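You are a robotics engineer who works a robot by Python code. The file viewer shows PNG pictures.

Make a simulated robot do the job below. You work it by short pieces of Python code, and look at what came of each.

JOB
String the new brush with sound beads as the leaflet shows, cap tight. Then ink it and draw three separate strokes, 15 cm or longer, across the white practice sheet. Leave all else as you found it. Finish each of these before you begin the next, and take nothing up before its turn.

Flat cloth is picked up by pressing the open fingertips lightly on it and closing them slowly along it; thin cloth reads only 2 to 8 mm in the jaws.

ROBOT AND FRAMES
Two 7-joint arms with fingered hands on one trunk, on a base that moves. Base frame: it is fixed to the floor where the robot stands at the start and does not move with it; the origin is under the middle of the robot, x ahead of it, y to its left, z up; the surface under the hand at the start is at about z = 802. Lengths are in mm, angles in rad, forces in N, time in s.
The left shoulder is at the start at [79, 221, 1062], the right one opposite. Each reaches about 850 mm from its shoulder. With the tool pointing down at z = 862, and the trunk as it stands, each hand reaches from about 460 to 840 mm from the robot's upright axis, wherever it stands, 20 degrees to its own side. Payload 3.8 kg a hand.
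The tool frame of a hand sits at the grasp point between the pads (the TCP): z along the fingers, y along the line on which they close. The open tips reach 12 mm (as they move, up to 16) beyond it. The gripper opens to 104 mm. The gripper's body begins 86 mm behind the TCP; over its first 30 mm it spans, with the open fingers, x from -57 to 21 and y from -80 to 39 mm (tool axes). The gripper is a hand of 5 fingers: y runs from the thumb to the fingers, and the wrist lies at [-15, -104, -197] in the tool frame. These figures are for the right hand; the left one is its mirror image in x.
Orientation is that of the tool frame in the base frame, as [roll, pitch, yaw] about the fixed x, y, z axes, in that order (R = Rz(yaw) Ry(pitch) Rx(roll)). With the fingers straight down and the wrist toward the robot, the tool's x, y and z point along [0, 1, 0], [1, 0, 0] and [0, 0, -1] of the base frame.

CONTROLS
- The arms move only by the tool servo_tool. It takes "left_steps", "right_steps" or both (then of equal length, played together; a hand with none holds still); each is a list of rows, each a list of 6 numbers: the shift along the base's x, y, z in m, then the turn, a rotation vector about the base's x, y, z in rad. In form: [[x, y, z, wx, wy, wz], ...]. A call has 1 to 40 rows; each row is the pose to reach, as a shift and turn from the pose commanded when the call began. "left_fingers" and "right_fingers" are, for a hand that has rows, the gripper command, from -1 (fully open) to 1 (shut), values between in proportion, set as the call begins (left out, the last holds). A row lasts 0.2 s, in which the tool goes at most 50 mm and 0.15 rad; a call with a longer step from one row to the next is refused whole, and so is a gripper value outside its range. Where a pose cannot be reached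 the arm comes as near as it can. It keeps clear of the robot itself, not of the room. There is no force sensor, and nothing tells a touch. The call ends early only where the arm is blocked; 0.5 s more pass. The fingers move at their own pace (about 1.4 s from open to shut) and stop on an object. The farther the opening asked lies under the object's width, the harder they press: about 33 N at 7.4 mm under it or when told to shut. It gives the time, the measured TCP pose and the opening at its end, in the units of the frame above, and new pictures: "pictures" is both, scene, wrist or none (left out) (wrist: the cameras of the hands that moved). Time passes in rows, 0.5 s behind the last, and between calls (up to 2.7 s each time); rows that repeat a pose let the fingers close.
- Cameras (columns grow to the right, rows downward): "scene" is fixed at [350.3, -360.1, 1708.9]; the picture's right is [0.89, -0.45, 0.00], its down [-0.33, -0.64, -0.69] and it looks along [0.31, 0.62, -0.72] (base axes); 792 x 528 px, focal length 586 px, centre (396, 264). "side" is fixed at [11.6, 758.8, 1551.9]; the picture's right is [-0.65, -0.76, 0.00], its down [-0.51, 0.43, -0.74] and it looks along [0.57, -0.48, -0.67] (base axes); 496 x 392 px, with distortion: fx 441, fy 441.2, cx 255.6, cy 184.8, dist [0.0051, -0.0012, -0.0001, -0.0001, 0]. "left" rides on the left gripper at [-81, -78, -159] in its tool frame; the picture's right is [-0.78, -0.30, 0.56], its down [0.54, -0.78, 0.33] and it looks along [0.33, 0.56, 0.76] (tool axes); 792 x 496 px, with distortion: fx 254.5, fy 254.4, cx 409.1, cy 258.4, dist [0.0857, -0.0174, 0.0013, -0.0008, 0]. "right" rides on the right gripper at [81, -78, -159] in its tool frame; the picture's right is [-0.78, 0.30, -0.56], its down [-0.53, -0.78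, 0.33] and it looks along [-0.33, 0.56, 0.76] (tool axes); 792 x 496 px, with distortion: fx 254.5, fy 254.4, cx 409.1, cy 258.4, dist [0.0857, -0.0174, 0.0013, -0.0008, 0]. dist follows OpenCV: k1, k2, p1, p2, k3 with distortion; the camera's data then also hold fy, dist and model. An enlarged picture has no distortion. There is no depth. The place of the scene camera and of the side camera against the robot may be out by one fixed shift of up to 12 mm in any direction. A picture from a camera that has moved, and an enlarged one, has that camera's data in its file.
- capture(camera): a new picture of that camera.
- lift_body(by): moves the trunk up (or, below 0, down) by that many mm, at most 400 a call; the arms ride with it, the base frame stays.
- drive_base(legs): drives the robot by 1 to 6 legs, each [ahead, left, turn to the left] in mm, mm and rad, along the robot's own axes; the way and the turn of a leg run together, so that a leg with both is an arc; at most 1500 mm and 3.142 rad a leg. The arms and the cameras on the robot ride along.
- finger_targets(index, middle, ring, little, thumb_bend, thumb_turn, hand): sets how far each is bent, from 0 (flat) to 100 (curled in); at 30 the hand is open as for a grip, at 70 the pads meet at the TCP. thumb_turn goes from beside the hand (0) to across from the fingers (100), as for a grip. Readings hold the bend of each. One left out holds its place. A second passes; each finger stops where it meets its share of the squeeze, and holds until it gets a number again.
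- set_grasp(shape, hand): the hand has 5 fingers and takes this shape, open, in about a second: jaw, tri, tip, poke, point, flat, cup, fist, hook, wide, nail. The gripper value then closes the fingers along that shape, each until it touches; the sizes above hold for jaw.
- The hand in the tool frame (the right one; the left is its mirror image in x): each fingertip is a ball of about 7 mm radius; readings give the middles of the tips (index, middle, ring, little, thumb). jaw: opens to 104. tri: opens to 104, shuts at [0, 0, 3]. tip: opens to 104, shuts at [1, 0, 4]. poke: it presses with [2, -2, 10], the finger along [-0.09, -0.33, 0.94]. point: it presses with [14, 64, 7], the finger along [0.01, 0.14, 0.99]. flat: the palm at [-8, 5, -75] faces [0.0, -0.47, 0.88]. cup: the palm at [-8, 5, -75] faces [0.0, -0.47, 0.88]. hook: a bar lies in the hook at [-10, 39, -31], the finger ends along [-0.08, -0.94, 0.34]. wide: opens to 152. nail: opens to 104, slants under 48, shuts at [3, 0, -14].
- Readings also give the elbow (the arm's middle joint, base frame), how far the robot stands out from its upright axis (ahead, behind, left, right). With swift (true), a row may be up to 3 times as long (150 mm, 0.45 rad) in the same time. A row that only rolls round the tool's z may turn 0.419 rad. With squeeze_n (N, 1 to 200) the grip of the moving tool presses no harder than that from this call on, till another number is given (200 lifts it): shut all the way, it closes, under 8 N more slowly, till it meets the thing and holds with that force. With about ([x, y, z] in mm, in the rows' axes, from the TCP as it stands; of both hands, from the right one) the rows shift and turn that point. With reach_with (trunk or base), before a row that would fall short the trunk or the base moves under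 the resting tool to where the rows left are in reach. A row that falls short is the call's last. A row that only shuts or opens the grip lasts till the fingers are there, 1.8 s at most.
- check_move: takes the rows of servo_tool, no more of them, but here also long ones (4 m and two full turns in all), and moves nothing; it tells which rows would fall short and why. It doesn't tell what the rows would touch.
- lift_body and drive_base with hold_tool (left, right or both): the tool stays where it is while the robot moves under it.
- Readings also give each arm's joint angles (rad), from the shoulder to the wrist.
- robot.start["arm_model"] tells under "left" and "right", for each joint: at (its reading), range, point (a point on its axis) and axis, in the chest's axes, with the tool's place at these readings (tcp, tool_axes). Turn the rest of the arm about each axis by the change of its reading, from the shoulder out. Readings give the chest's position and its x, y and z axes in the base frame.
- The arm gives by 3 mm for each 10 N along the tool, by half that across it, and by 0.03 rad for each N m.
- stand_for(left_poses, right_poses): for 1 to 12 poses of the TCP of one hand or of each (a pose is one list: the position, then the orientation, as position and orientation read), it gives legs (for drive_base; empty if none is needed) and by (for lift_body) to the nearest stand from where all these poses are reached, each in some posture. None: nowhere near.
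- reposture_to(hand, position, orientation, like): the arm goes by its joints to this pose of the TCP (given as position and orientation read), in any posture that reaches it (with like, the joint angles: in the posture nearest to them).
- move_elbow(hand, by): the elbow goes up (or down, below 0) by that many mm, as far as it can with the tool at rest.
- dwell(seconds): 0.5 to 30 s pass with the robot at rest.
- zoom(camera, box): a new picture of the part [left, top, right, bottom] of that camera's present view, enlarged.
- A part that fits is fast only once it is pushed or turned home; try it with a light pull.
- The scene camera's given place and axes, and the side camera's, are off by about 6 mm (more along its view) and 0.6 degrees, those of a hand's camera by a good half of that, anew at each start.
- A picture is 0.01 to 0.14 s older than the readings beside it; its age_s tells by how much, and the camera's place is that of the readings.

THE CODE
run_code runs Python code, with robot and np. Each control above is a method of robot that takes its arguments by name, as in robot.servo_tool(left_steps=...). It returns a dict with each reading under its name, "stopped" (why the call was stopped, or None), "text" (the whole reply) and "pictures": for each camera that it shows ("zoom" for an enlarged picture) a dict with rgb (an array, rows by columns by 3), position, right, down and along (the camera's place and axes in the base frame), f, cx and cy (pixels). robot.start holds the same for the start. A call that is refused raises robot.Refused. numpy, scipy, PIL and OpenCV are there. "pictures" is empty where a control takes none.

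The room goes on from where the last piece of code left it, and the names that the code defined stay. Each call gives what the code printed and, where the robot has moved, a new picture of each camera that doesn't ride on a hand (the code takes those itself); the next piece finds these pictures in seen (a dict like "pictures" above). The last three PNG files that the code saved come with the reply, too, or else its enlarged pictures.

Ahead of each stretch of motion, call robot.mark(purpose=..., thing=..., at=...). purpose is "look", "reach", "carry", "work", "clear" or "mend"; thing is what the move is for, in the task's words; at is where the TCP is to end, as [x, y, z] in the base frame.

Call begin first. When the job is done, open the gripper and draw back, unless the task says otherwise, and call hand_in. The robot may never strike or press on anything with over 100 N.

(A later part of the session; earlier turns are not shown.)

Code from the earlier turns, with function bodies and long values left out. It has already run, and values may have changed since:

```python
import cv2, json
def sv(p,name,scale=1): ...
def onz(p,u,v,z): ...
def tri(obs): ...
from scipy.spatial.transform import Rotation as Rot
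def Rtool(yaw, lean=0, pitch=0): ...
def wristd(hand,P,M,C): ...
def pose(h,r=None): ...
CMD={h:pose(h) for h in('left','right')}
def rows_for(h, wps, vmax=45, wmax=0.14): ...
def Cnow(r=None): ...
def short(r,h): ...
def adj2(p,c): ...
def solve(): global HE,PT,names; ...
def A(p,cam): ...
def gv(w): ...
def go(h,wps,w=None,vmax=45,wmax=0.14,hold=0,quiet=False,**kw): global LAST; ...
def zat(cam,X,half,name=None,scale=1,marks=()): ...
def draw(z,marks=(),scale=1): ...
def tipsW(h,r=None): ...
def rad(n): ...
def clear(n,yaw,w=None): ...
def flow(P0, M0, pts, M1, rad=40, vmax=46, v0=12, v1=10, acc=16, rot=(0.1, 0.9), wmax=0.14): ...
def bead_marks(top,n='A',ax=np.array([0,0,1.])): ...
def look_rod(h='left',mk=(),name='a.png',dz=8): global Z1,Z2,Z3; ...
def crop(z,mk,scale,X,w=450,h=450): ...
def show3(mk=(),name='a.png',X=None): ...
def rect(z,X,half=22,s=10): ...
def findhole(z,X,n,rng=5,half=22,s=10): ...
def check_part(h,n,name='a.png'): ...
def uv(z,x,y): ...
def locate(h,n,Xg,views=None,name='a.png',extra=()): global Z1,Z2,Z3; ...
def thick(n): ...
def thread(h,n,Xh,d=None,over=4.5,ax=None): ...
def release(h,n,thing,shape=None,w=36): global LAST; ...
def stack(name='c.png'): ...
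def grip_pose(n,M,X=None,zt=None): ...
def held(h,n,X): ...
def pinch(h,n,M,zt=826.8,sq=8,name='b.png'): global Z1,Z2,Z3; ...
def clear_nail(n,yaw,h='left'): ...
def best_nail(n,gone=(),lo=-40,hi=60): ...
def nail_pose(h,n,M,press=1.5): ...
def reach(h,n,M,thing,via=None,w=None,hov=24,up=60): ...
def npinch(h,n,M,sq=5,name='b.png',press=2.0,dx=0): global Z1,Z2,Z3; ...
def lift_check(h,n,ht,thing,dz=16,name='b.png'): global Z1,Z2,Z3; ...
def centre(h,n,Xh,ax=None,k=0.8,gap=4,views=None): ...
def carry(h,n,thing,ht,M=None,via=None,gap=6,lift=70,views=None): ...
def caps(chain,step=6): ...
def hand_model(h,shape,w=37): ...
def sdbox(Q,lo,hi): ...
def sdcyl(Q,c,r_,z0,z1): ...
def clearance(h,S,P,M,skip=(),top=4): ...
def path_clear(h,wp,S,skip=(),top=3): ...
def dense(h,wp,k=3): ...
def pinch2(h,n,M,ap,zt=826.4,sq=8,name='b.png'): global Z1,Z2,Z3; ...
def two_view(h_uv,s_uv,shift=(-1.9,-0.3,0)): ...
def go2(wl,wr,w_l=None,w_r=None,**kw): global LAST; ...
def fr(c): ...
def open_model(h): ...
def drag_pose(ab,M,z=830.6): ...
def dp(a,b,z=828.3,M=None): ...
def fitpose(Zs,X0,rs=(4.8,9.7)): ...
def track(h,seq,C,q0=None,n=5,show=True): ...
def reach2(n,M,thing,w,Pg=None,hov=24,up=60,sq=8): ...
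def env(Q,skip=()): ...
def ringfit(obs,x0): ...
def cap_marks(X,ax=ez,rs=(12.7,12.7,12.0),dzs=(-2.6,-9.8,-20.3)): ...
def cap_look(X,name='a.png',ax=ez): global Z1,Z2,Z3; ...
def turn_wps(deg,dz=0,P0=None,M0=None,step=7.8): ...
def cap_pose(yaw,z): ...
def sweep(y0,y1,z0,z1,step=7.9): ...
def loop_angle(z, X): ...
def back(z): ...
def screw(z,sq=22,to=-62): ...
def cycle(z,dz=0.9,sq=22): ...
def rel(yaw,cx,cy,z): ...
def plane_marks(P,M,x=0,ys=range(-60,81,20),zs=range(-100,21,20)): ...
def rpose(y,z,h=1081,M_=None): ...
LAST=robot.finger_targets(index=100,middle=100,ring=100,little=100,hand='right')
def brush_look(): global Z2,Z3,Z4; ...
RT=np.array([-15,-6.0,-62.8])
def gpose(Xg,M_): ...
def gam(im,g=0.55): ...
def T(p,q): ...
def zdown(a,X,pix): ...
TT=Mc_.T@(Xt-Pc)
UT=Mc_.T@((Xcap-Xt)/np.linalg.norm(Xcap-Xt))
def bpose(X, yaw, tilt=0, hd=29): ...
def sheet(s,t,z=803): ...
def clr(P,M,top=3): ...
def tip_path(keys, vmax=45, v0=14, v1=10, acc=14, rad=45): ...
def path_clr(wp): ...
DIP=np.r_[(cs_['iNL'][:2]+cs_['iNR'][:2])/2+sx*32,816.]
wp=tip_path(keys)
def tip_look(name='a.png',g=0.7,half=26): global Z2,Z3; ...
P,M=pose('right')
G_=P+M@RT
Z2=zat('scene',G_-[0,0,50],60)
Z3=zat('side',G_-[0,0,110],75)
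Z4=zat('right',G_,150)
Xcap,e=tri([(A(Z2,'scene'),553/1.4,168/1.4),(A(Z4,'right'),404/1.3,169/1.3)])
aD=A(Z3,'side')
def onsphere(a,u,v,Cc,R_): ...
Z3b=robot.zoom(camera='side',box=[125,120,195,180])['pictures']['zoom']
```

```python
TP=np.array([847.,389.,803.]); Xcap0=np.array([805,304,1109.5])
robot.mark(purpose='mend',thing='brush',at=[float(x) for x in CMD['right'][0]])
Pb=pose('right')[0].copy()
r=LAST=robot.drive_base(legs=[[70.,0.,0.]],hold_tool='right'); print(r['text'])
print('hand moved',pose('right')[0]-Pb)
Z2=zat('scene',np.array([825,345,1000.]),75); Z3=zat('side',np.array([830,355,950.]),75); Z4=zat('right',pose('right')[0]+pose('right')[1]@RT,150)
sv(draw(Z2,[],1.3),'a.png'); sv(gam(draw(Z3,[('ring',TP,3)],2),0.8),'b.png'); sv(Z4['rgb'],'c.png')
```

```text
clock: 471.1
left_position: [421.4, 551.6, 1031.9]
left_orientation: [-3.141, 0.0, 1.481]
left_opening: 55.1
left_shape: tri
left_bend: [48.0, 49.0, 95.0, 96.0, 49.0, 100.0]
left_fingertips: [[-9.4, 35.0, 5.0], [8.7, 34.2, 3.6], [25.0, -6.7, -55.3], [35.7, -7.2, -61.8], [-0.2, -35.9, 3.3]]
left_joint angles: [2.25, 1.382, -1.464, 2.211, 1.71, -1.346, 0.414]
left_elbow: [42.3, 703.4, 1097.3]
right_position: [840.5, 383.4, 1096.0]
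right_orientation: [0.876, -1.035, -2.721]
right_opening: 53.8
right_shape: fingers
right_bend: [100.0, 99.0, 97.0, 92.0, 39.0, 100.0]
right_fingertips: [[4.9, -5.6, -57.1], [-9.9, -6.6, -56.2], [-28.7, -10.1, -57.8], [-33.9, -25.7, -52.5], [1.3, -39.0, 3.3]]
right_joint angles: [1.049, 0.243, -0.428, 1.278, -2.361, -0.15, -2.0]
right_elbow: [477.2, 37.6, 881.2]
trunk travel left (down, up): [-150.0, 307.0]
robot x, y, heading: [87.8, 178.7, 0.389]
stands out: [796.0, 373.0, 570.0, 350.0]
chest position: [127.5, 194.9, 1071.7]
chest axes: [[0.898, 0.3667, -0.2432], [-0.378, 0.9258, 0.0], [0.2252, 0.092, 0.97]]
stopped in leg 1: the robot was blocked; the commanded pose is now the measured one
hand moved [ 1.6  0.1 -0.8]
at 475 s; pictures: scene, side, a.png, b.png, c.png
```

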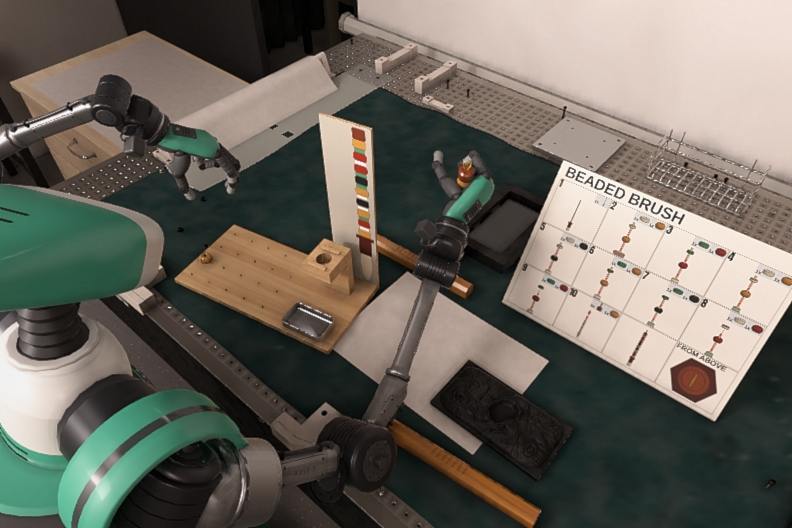

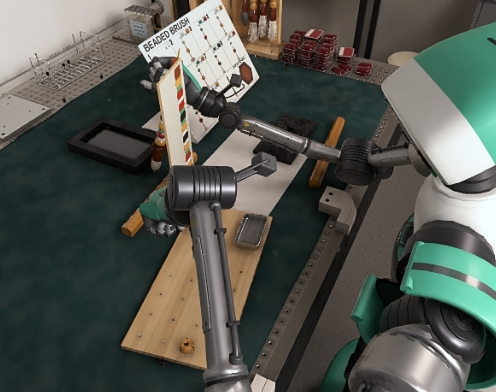

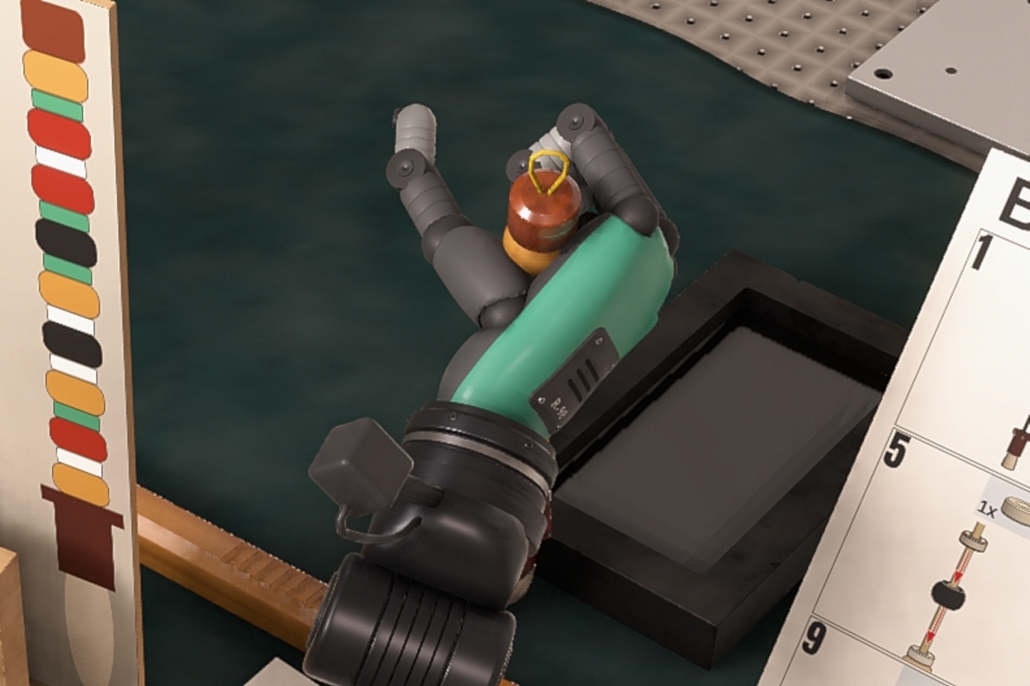

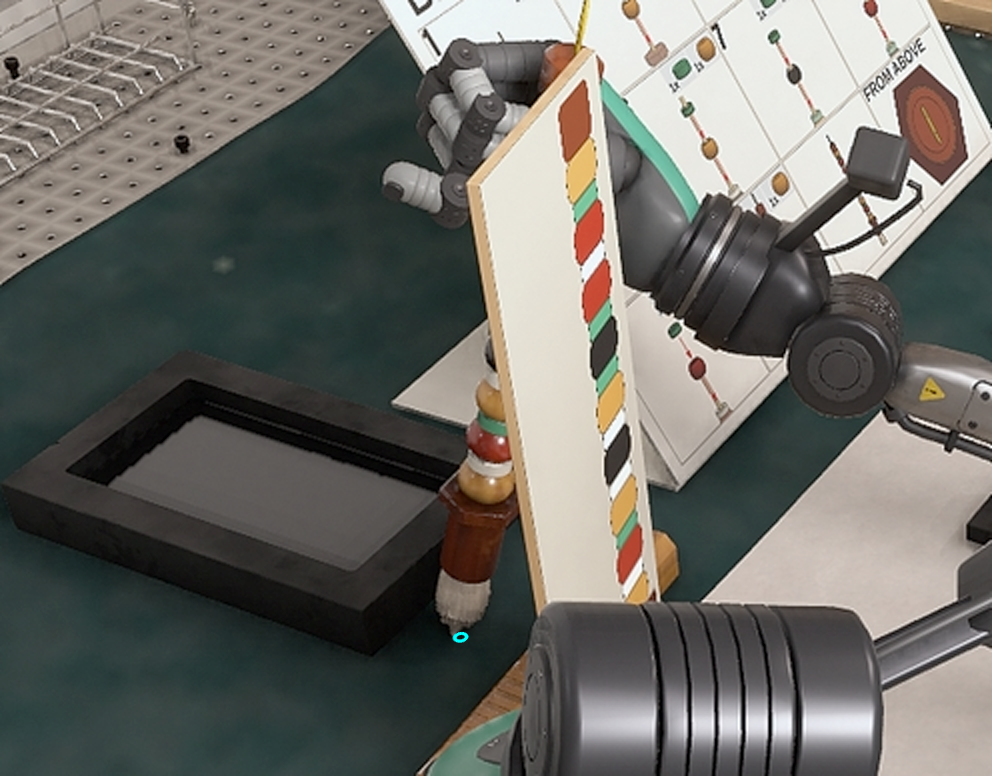

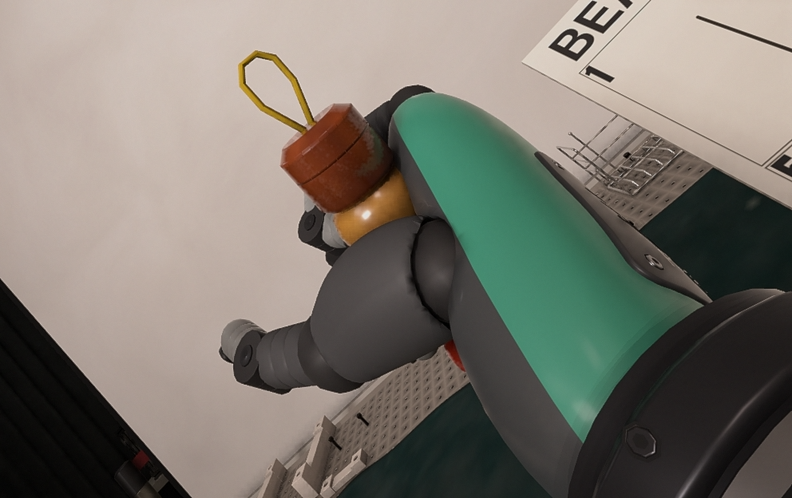

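```python
zb=robot.zoom(camera='side',box=[295,105,405,205])['pictures']['zoom']; sv(cv2.resize(zb['rgb'],None,fx=1.8,fy=1.8),'a.png')
r=LAST=robot.move_elbow(hand='right',by=110.); print(r['stopped'],r['right_elbow'],r['right_joint angles'],pose('right')[0],r['clock'])
CMD['right']=pose('right'); CMD['left']=pose('left')
zb=robot.zoom(camera='scene',box=[260,370,560,528])['pictures']['zoom']; sv(zb['rgb'],'b.png')
Z3=zat('side',TP+[0,0,40],30); sv(gam(draw(Z3,[('ring',TP,3)],2),0.7),'c.png')
```

```text
None [527.7, -32.0, 996.5] [1.52, 0.6, -1.353, 1.276, -1.29, -0.644, -2.321] [ 841.7  381.2 1096. ] 480.8
at 483 s; pictures: scene, side, a.png, b.png, c.png
```

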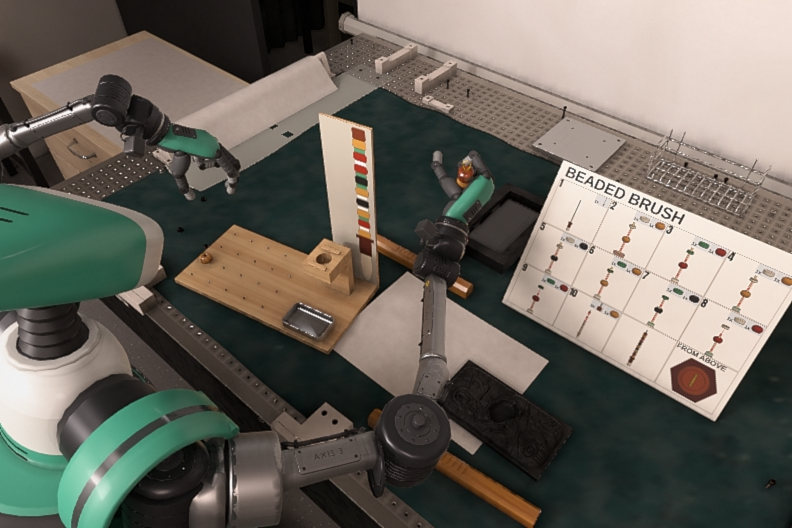

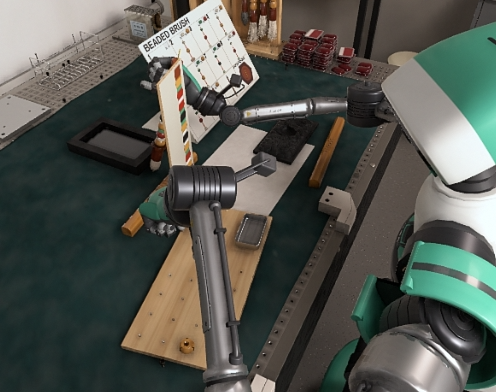

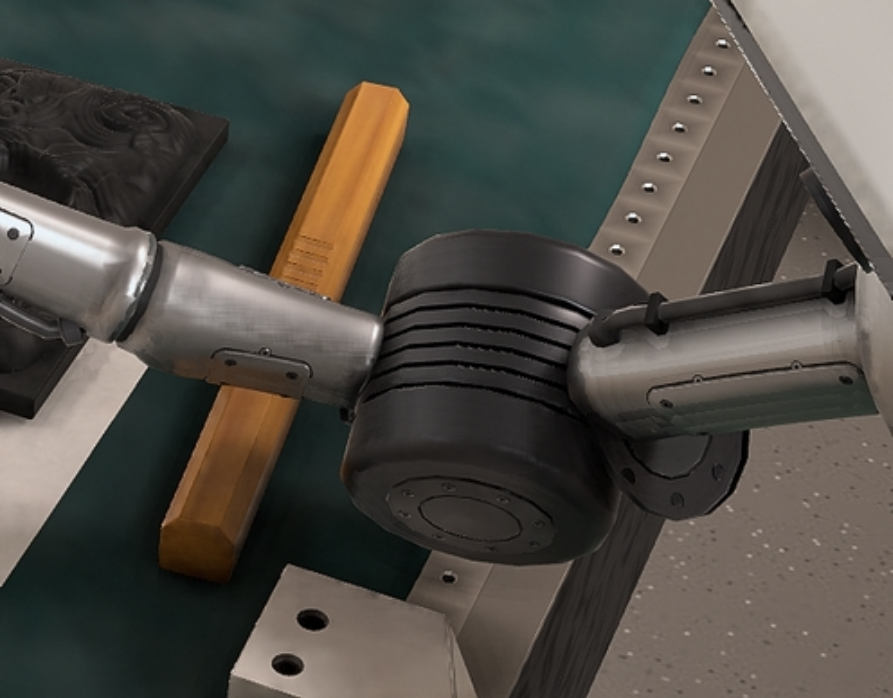

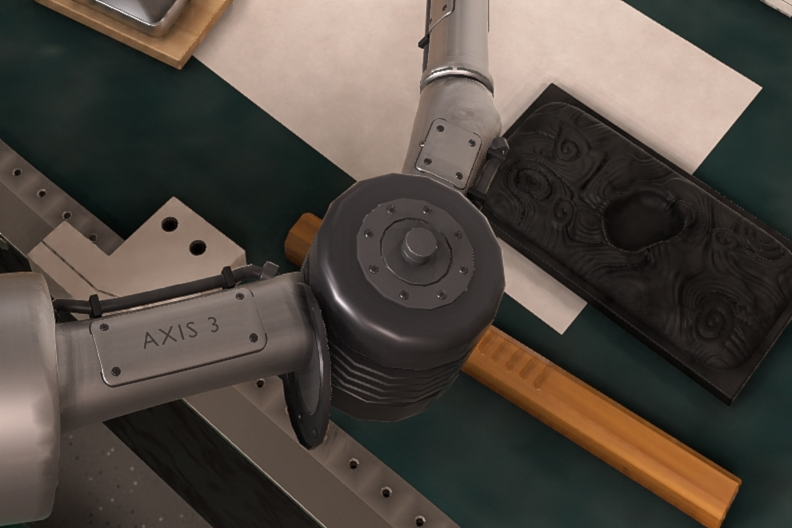

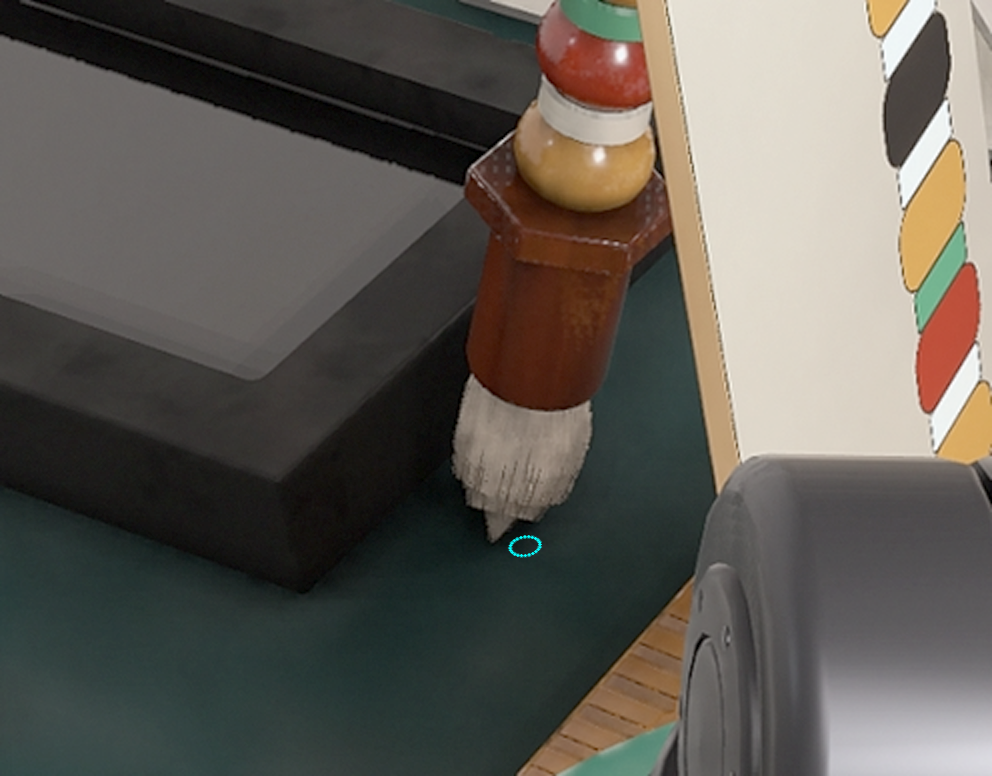

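```python
TP=onz(A(Z3,'side'),494/2,541/2,803.); P0,M0=CMD['right']
Xcap0=P0+M0@np.array([42,0,-75.]); u0=(Xcap0-TP)/np.linalg.norm(Xcap0-TP); ut0=M0.T@u0; print(TP,Xcap0,np.linalg.norm(Xcap0-TP),u0,ut0)
def align(a,b):
    c=np.cross(a,b); s=np.linalg.norm(c); return Rot.from_rotvec(c/max(s,1e-9)*np.arctan2(s,a@b)).as_matrix()
def lean_dir(l,hd): l,hd=np.radians(l),np.radians(hd); return np.array([np.sin(l)*np.cos(hd),np.sin(l)*np.sin(hd),np.cos(l)])
def stand_pose(l,hd,s,yz,sk,yaw=-12,skz=2):
    u=lean_dir(l,hd); ut=np.array([1,np.tan(np.radians(sk)),np.tan(np.radians(skz))]); ut/=np.linalg.norm(ut)
    Mh=Rtool(yaw,-90); Mh=align(Mh@ut,u)@Mh
    return TP+u*s-Mh@np.array([-10,yz[0],yz[1]]),Mh
s0=((P0+M0@np.array([-10,0,-75.]))-TP)@u0; print('s0',s0,'rod in tool',M0.T@(TP+u0*s0-P0))
K=[stand_pose(15,247,s0-6,(-15,-77),16,-14,3),stand_pose(9,258,245,(-14,-76),13),stand_pose(5,295,230,(-12,-75),10),stand_pose(3,350,224,(-10,-74),8),stand_pose(2.5,25,222,(-10,-74),7)]
wp=[(p,m,v) for (p,m),v in zip(K,(9,17,15,12,6))]
for p,m in K: print(p.round(1),clr(p,m,8)[:0],int(wristd('right',p,m,Cnow())))
rows=rows_for('right',wp); print(len(rows))
q=track('right',[(str(i),p,m) for i,(p,m) in enumerate(K)],Cnow(),n=2)
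```

```text
[852.54 392.96 803.  ] [ 807.81  303.   1107.17] 320.33277441457625 [-0.14 -0.28  0.95] [0.94 0.34 0.03]
s0 271.509499677172 rod in tool [ -3.84 -16.75 -76.39]
[ 854.7  393.3 1096.4] [] 535
[ 871.7  423.3 1072.1] [] 555
[ 887.3  444.2 1051.2] [] 572
[ 888.3  461.  1039.9] [] 578
[ 885.4  467.5 1036.2] [] 578
12
0 535 err 0.0 [ 1.51  0.56 -1.3   1.27 -1.09 -0.59 -2.49] margin 0.51 elbow [531. -21. 992.]
1 555 err 0.0 [ 1.56  0.49 -1.32  1.13 -1.   -0.41 -2.51] margin 0.49 elbow [ 534.    2. 1001.]
2 572 err 0.0 [ 1.63  0.42 -1.42  1.01 -0.79 -0.32 -2.58] margin 0.42 elbow [ 536.   24. 1017.]
3 578 err 0.0 [ 1.72  0.38 -1.57  0.96 -0.61 -0.3  -2.63] margin 0.37 elbow [ 538.   38. 1037.]
4 578 err 0.0 [ 1.76  0.36 -1.65  0.95 -0.55 -0.31 -2.63] margin 0.37 elbow [ 538.   42. 1046.]
at 483 s; pictures: none, as the robot has not moved
```

```python
robot.mark(purpose='mend',thing='brush',at=[float(x) for x in K[-1][0]])
LAST=robot.finger_targets(index=82,middle=82,ring=80,little=45,hand='right'); print(LAST['right_bend'],LAST['right_fingertips'])
go('right',wp,hold=2); print(LAST['right_bend'],LAST['right_fingertips'],LAST['right_elbow'])
def grip_look():
    global Z2,Z3,Z4
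    P,M=pose('right'); G_=P+M@np.array([10,0,-55.])
    Z2=zat('scene',G_+[0,0,25],45); Z3=zat('side',np.r_[TP[:2],990],82); Z4=zat('right',G_+[0,0,30],150)
    sv(draw(Z2,[],1.3),'a.png'); sv(gam(draw(Z3,[('ring',TP,3)],2),0.8),'b.png'); sv(Z4['rgb'],'c.png')
grip_look()
```

```text
[93.0, 89.0, 87.0, 78.0, 42.0, 100.0] [[6.4, -13.1, -43.8], [-9.8, -9.8, -36.2], [-24.9, -11.4, -37.2], [-37.8, -4.0, -25.6], [-0.1, -35.8, 2.6]]
right t 488.2 B [ 112.55  308.44 1036.1 ] W [ 884.   468.1 1036.1] open 16.1 tips [5.6, -13.7, -18.7] [0.3, -34.7, 2.5] q [1.777, 0.361, -1.669, 0.958, -0.531, -0.312, -2.634] stop None
[82.0, 82.0, 80.0, 46.0, 55.0, 100.0] [[5.6, -13.7, -18.7], [-9.6, -12.2, -19.1], [-24.5, -12.4, -20.0], [-42.6, 41.9, -12.0], [0.3, -34.7, 2.5]] [538.5, 41.6, 1045.2]
at 488 s; pictures: scene, side, a.png, b.png, c.png
```

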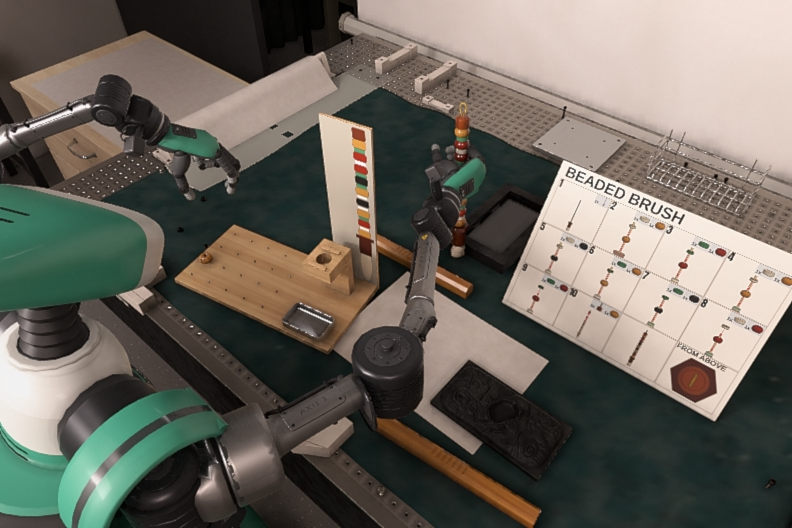

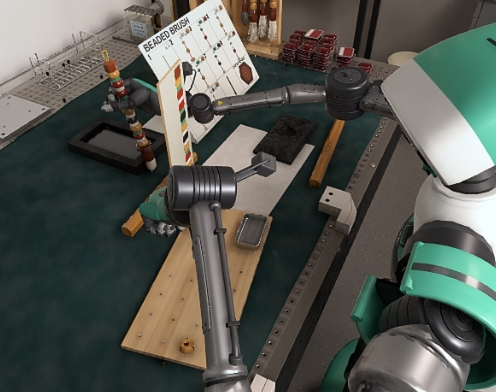

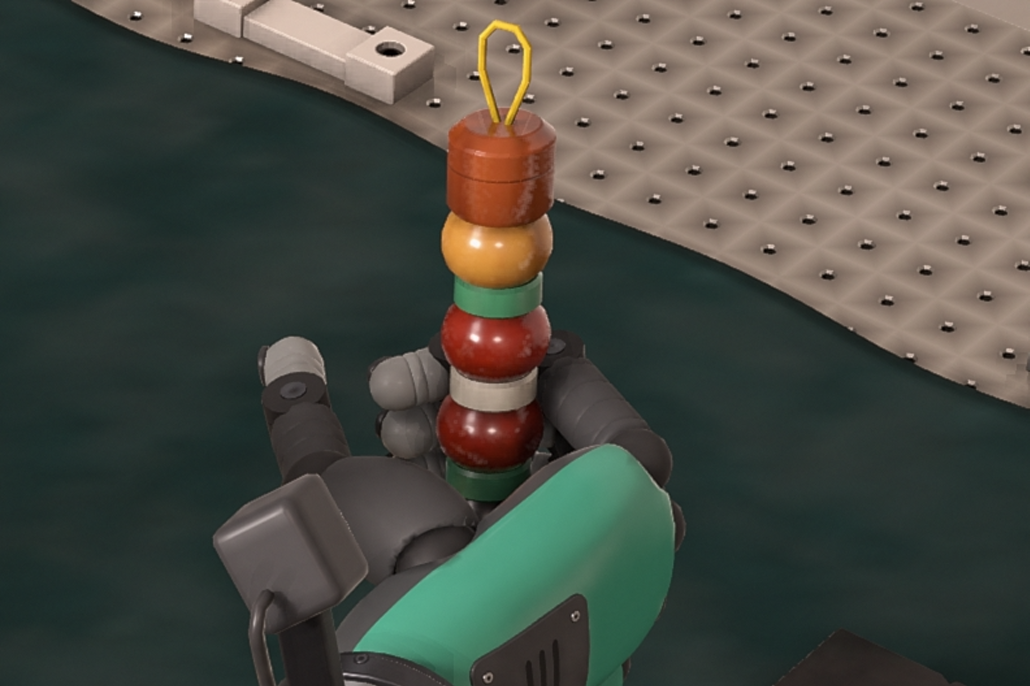

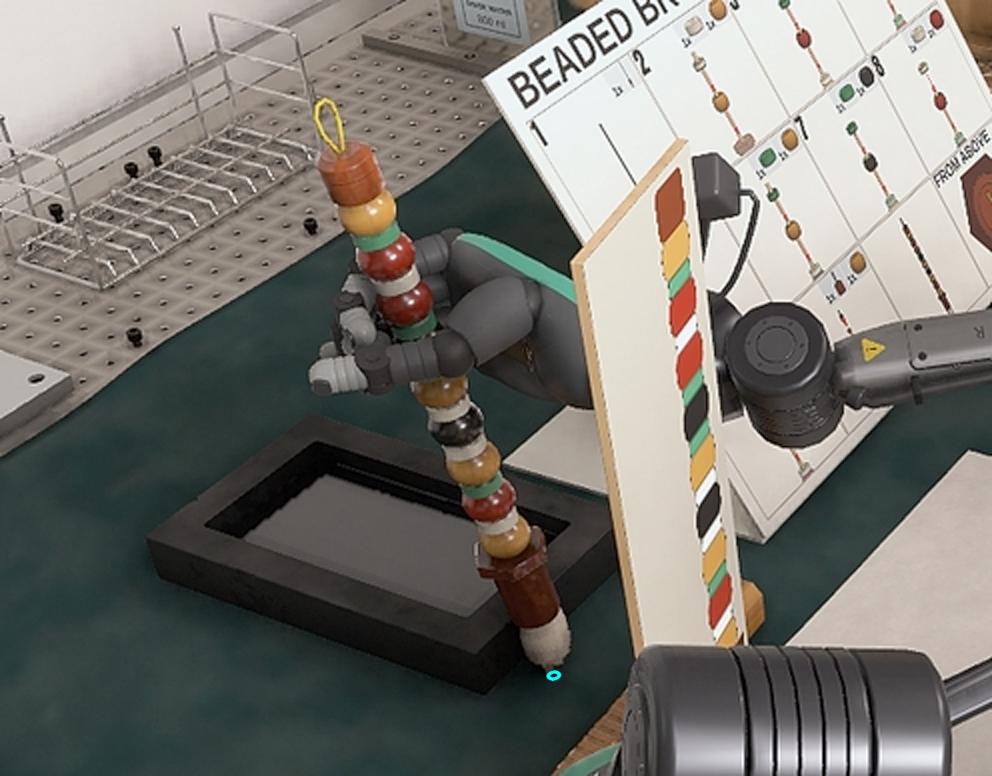

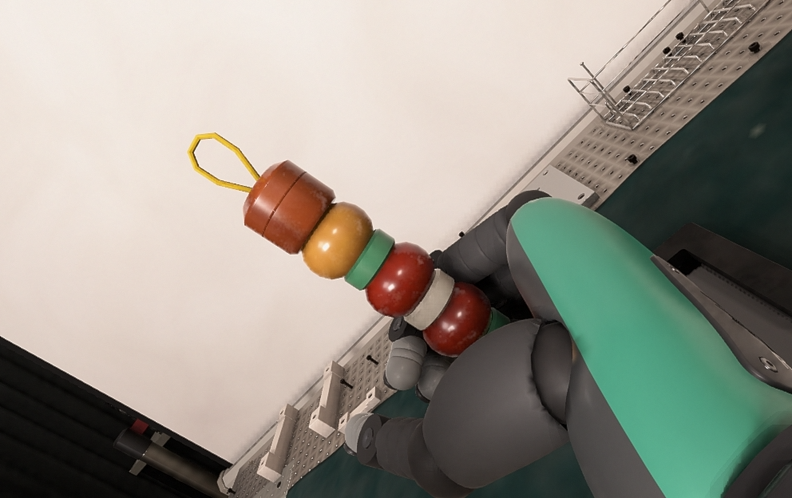

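```python
P,M=pose('right')
Xcap,e=tri([(A(Z2,'scene'),503/1.3,125/1.3),(A(Z3,'side'),338/2,152/2)]); TP2=onz(A(Z3,'side'),553/2,672/2,803.)
u=(Xcap-TP2)/np.linalg.norm(Xcap-TP2); ut=M.T@u; c_=M.T@(Xcap-P)
print(Xcap,e,TP2,np.linalg.norm(Xcap-TP2),'lean',np.degrees(np.arccos(u[2])),np.degrees(np.arctan2(u[1],u[0])),'ut',ut)
for x in (6,-10,-26,-42): print(x,c_+ut*(x-c_[0])/ut[0], 'from cap',(c_[0]-x)/ut[0])
```

```text
[ 876.96  434.34 1120.16] [0.5, 0.5] [855.44 391.76 803.  ] 320.72838449697065 lean 8.554322457789826 63.198168815478375 ut [0.98 0.12 0.15]
6 [  6.    -2.58 -45.87] from cap 79.47136856992914
-10 [-10.    -4.6  -48.31] from cap 95.78232906638738
-26 [-26.    -6.62 -50.75] from cap 112.09328956284563
-42 [-42.    -8.64 -53.19] from cap 128.40425005930388
at 488 s; pictures: none, as the robot has not moved
```

```python
def on_toolx(z,u,v,x):
    a=A(z,z['cam']); p0=a['position']; d=onz(a,u,v,700)-p0; o=M.T@(p0-P); dd=M.T@d; return o+dd*(x-o[0])/dd[0]
for nm,(u_,v_),x in [('idx MCP',(648,458),6),('idx PIP',(557,347),14),('idx DIP',(443,347),14),('idx tip',(397,381),5.6),('thumb tip',(295,365),0),('thumb IP',(294,390),9)]:
    print(nm,on_toolx(Z2,u_/1.3,v_/1.3,x).round(1))
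Z3=zat('side',P+M@np.array([-10,0,-40.]),22); sv(gam(draw(Z3,[('ball',t,7) for t in tipsW('right')],2),0.75),'a.png')
Z1=zat('left',P+M@np.array([-10,0,-40.]),35); sv(gam(draw(Z1,[('ball',t,7) for t in tipsW('right')],1.3),0.75),'b.png')
```

```text
idx MCP [  6.   30.5 -73.8]
idx PIP [ 14.   21.4 -33. ]
idx DIP [ 14.   -5.2 -22.4]
idx tip [  5.6 -17.  -20.7]
thumb tip [  0.  -37.1   2.6]
thumb IP [  9.  -43.7 -19. ]
at 488 s; pictures: a.png, b.png
```

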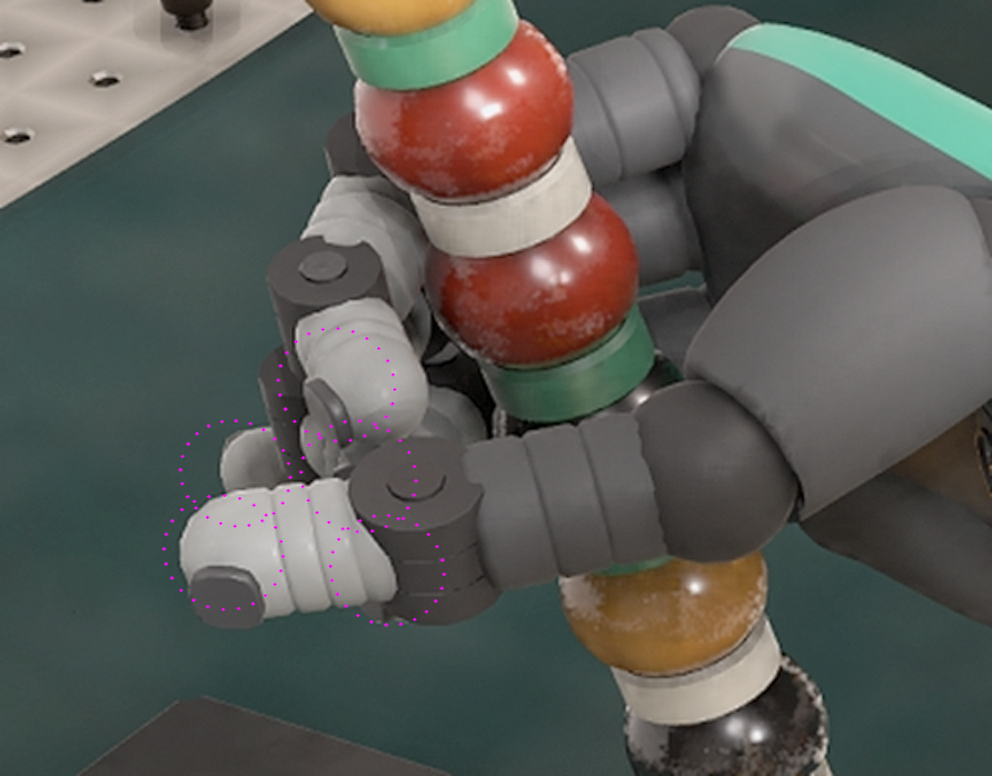

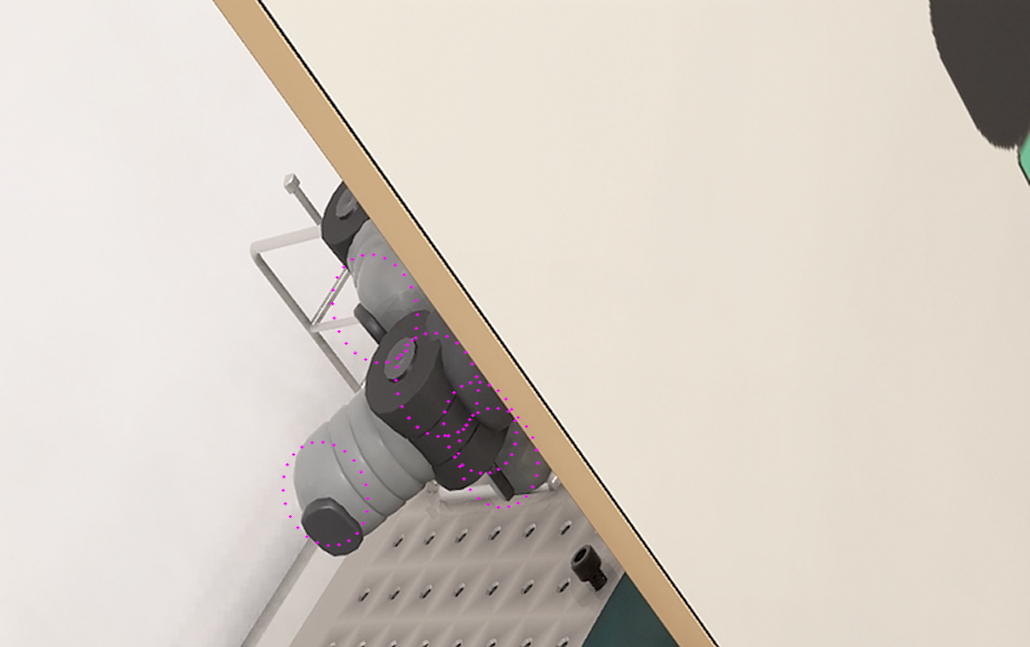

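```python
LAST=robot.finger_targets(index=100,middle=100,ring=100,hand='right'); print(LAST['right_bend'],LAST['right_fingertips'])
P0,M0=CMD['right']
go('right',[(P0+M0@np.array([0,1,-8.]),M0,2)],hold=2); print(LAST['right_bend'],LAST['right_fingertips'])
grip_look()
```

```text
[89.0, 93.0, 92.0, 46.0, 40.0, 100.0] [[3.7, -17.9, -36.3], [-10.1, -17.0, -45.1], [-23.1, -21.4, -46.1], [-42.6, 41.9, -12.0], [0.3, -34.7, 2.5]]
right t 491.7 B [ 118.36  305.41 1036.3 ] W [ 884.8  461.6 1036.3] open 49.5 tips [5.0, -7.8, -55.4] [0.3, -34.7, 2.5] q [1.784, 0.387, -1.677, 0.986, -0.517, -0.314, -2.641] stop None
[98.0, 99.0, 100.0, 46.0, 43.0, 100.0] [[5.0, -7.8, -55.4], [-9.1, -8.1, -57.0], [-24.8, -10.0, -62.8], [-42.6, 41.9, -12.0], [0.3, -34.7, 2.5]]
at 495 s; pictures: scene, side, a.png, b.png, c.png
```

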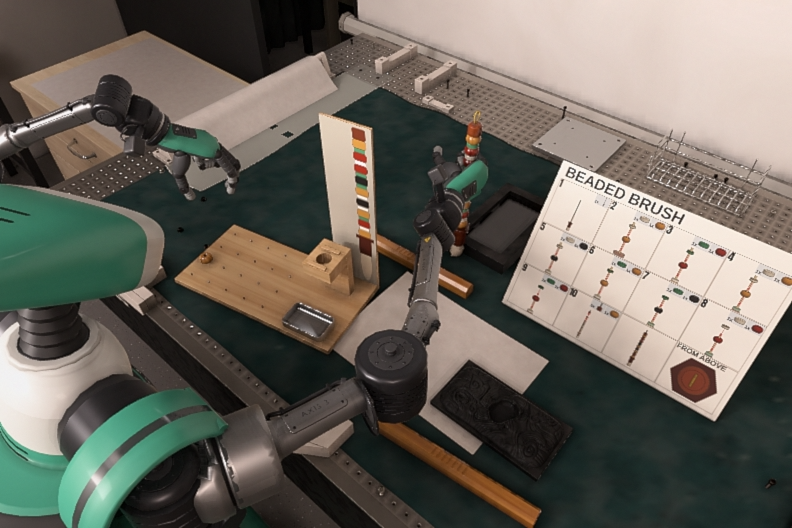

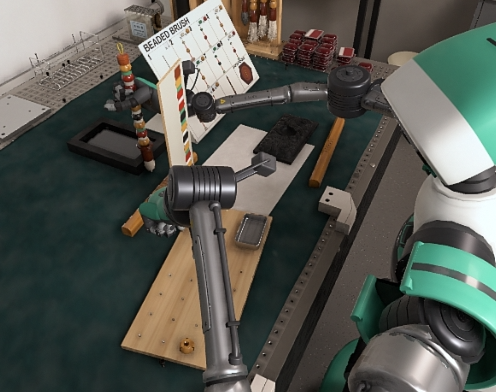

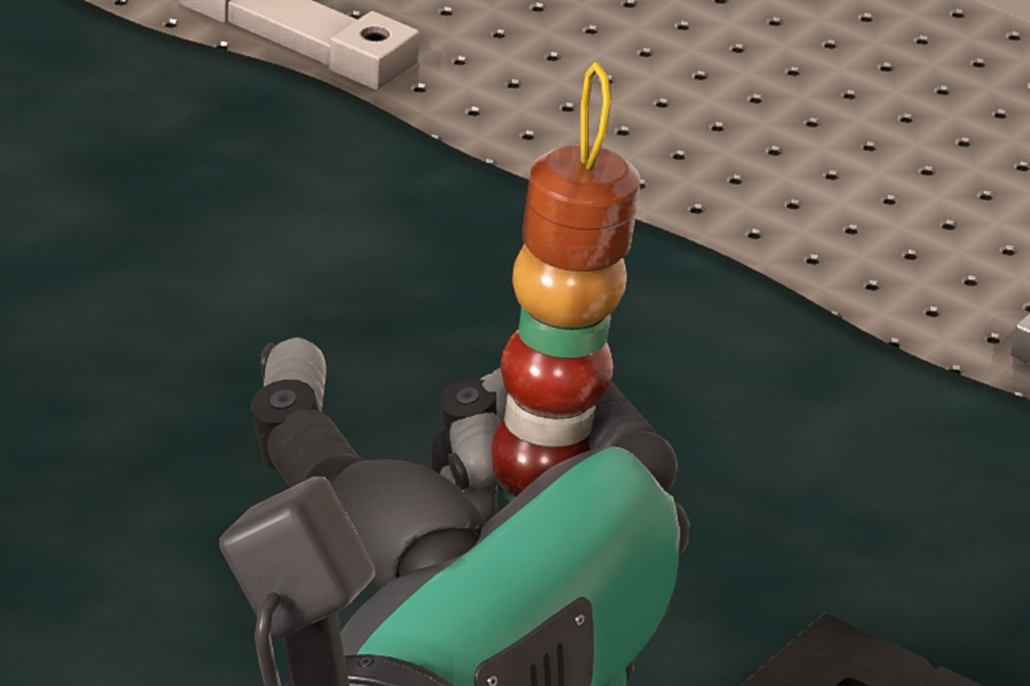

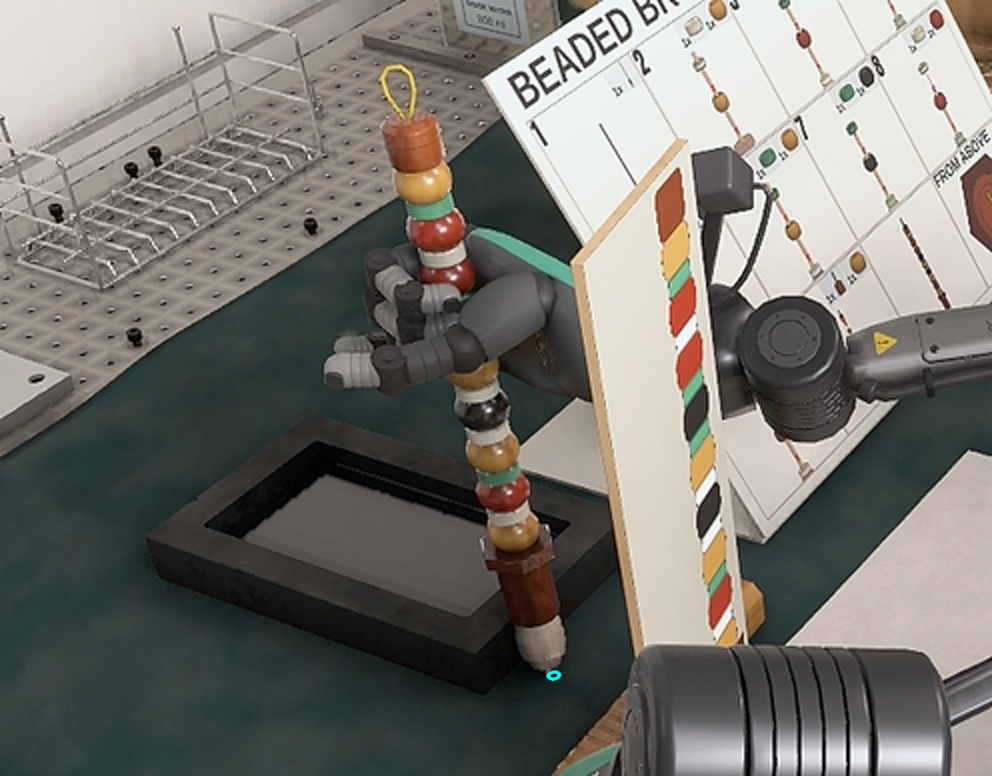

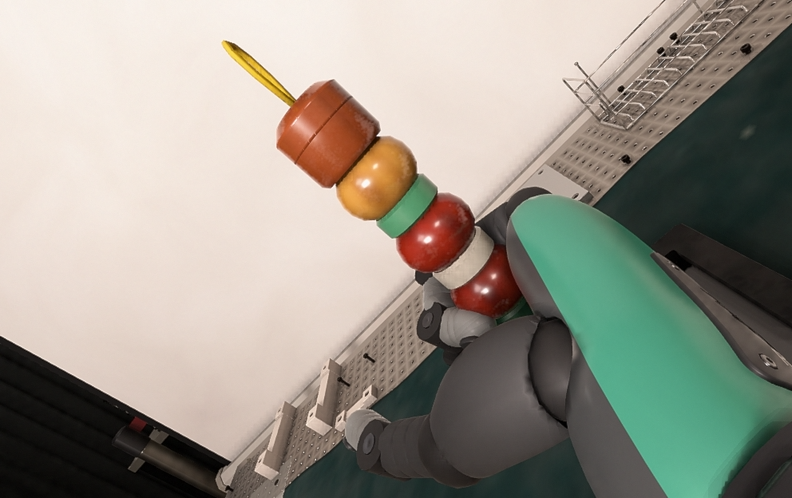

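```python
P,M=pose('right')
Xcap,e=tri([(A(Z2,'scene'),588/1.3,165/1.3),(A(Z3,'side'),406/2,121/2)]); 
Xk=onsphere(A(Z3,'side'),517/2,545/2,Xcap,236)[1]
u=(Xcap-Xk)/236; ut=M.T@u; c_=M.T@(Xcap-P)
print(Xcap,e,Xk,'foot',Xcap-u*(Xcap[2]-803)/u[2],'lean',np.degrees(np.arccos(u[2])),np.degrees(np.arctan2(u[1],u[0])),'ut',ut)
print('foot by ray',onz(A(Z3,'side'),546/2,674/2,803.))
for x,t in zip((5,-9,-25),LAST['right_fingertips']): c=c_+ut*(x-c_[0])/ut[0]; d=np.array(t)-c; print(x,c.round(1),'from cap',round((c_[0]-x)/ut[0],1),'tip dist',np.linalg.norm(d[1:]).round(1),'dir',np.degrees(np.arctan2(d[2],d[1])).round())
Z5=zat('scene',Xk-u*40,28); sv(gam(draw(Z5,[('pts',[Xcap-u*k for k in range(200,330,10)])],1.3),0.7),'a.png')
```

```text
[ 881.68  397.98 1122.97] [0.52, 0.52] [863.49 394.06 887.71] foot [856.94 392.64 803.  ] lean 4.522294715473201 12.164412026782218 ut [0.99 0.15 0.04]
foot by ray [856.48 395.62 803.  ]
5 [  5.    4.6 -65.5] from cap 81.8 tip dist 16.0 dir 141.0
-9 [ -9.    2.4 -66. ] from cap 96.0 tip dist 13.8 dir 139.0
-25 [-25.   -0.1 -66.6] from cap 112.2 tip dist 10.6 dir 159.0
at 499 s; pictures: a.png
```

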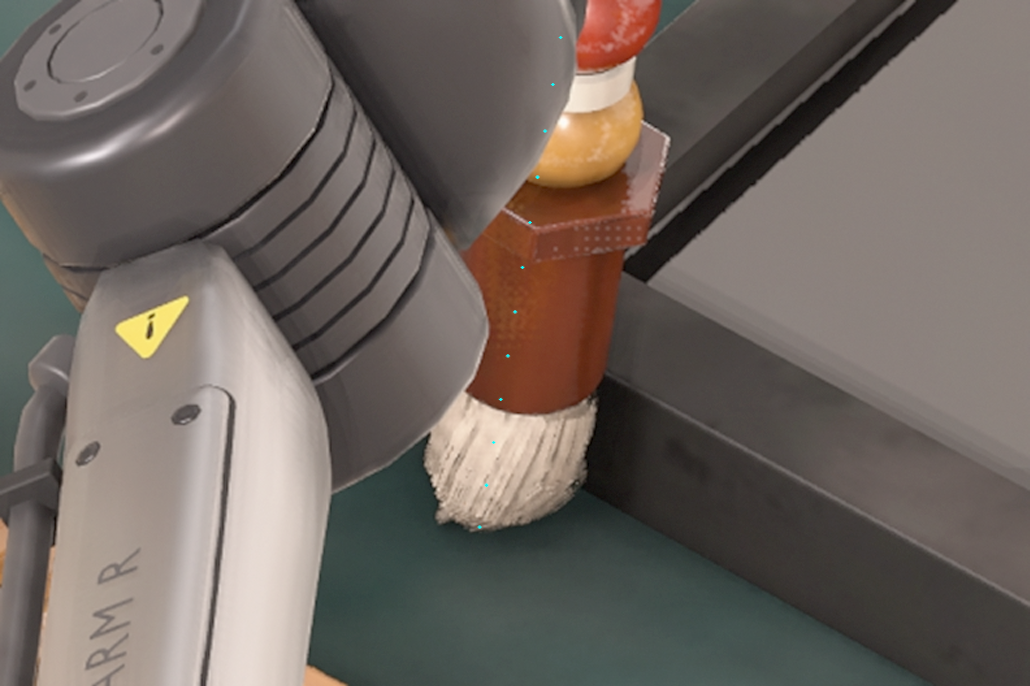

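```python
LAST=robot.finger_targets(thumb_bend=100,hand='right'); print(LAST['right_bend'],LAST['right_fingertips'])
LAST=robot.dwell(seconds=0.8); print(LAST['right_bend'],LAST['right_fingertips'])
grip_look()
```

```text
[100.0, 99.0, 100.0, 45.0, 91.0, 88.0] [[5.1, -4.6, -57.9], [-10.1, -7.0, -57.2], [-24.6, -10.1, -62.5], [-42.6, 41.9, -12.0], [14.7, 23.1, -17.3]]
[99.0, 99.0, 99.0, 45.0, 100.0, 82.0] [[5.7, -4.1, -56.3], [-9.3, -7.1, -56.3], [-25.2, -11.0, -61.9], [-42.6, 41.9, -12.0], [18.5, 32.3, -27.4]]
at 508 s; pictures: scene, side, a.png, b.png, c.png
```

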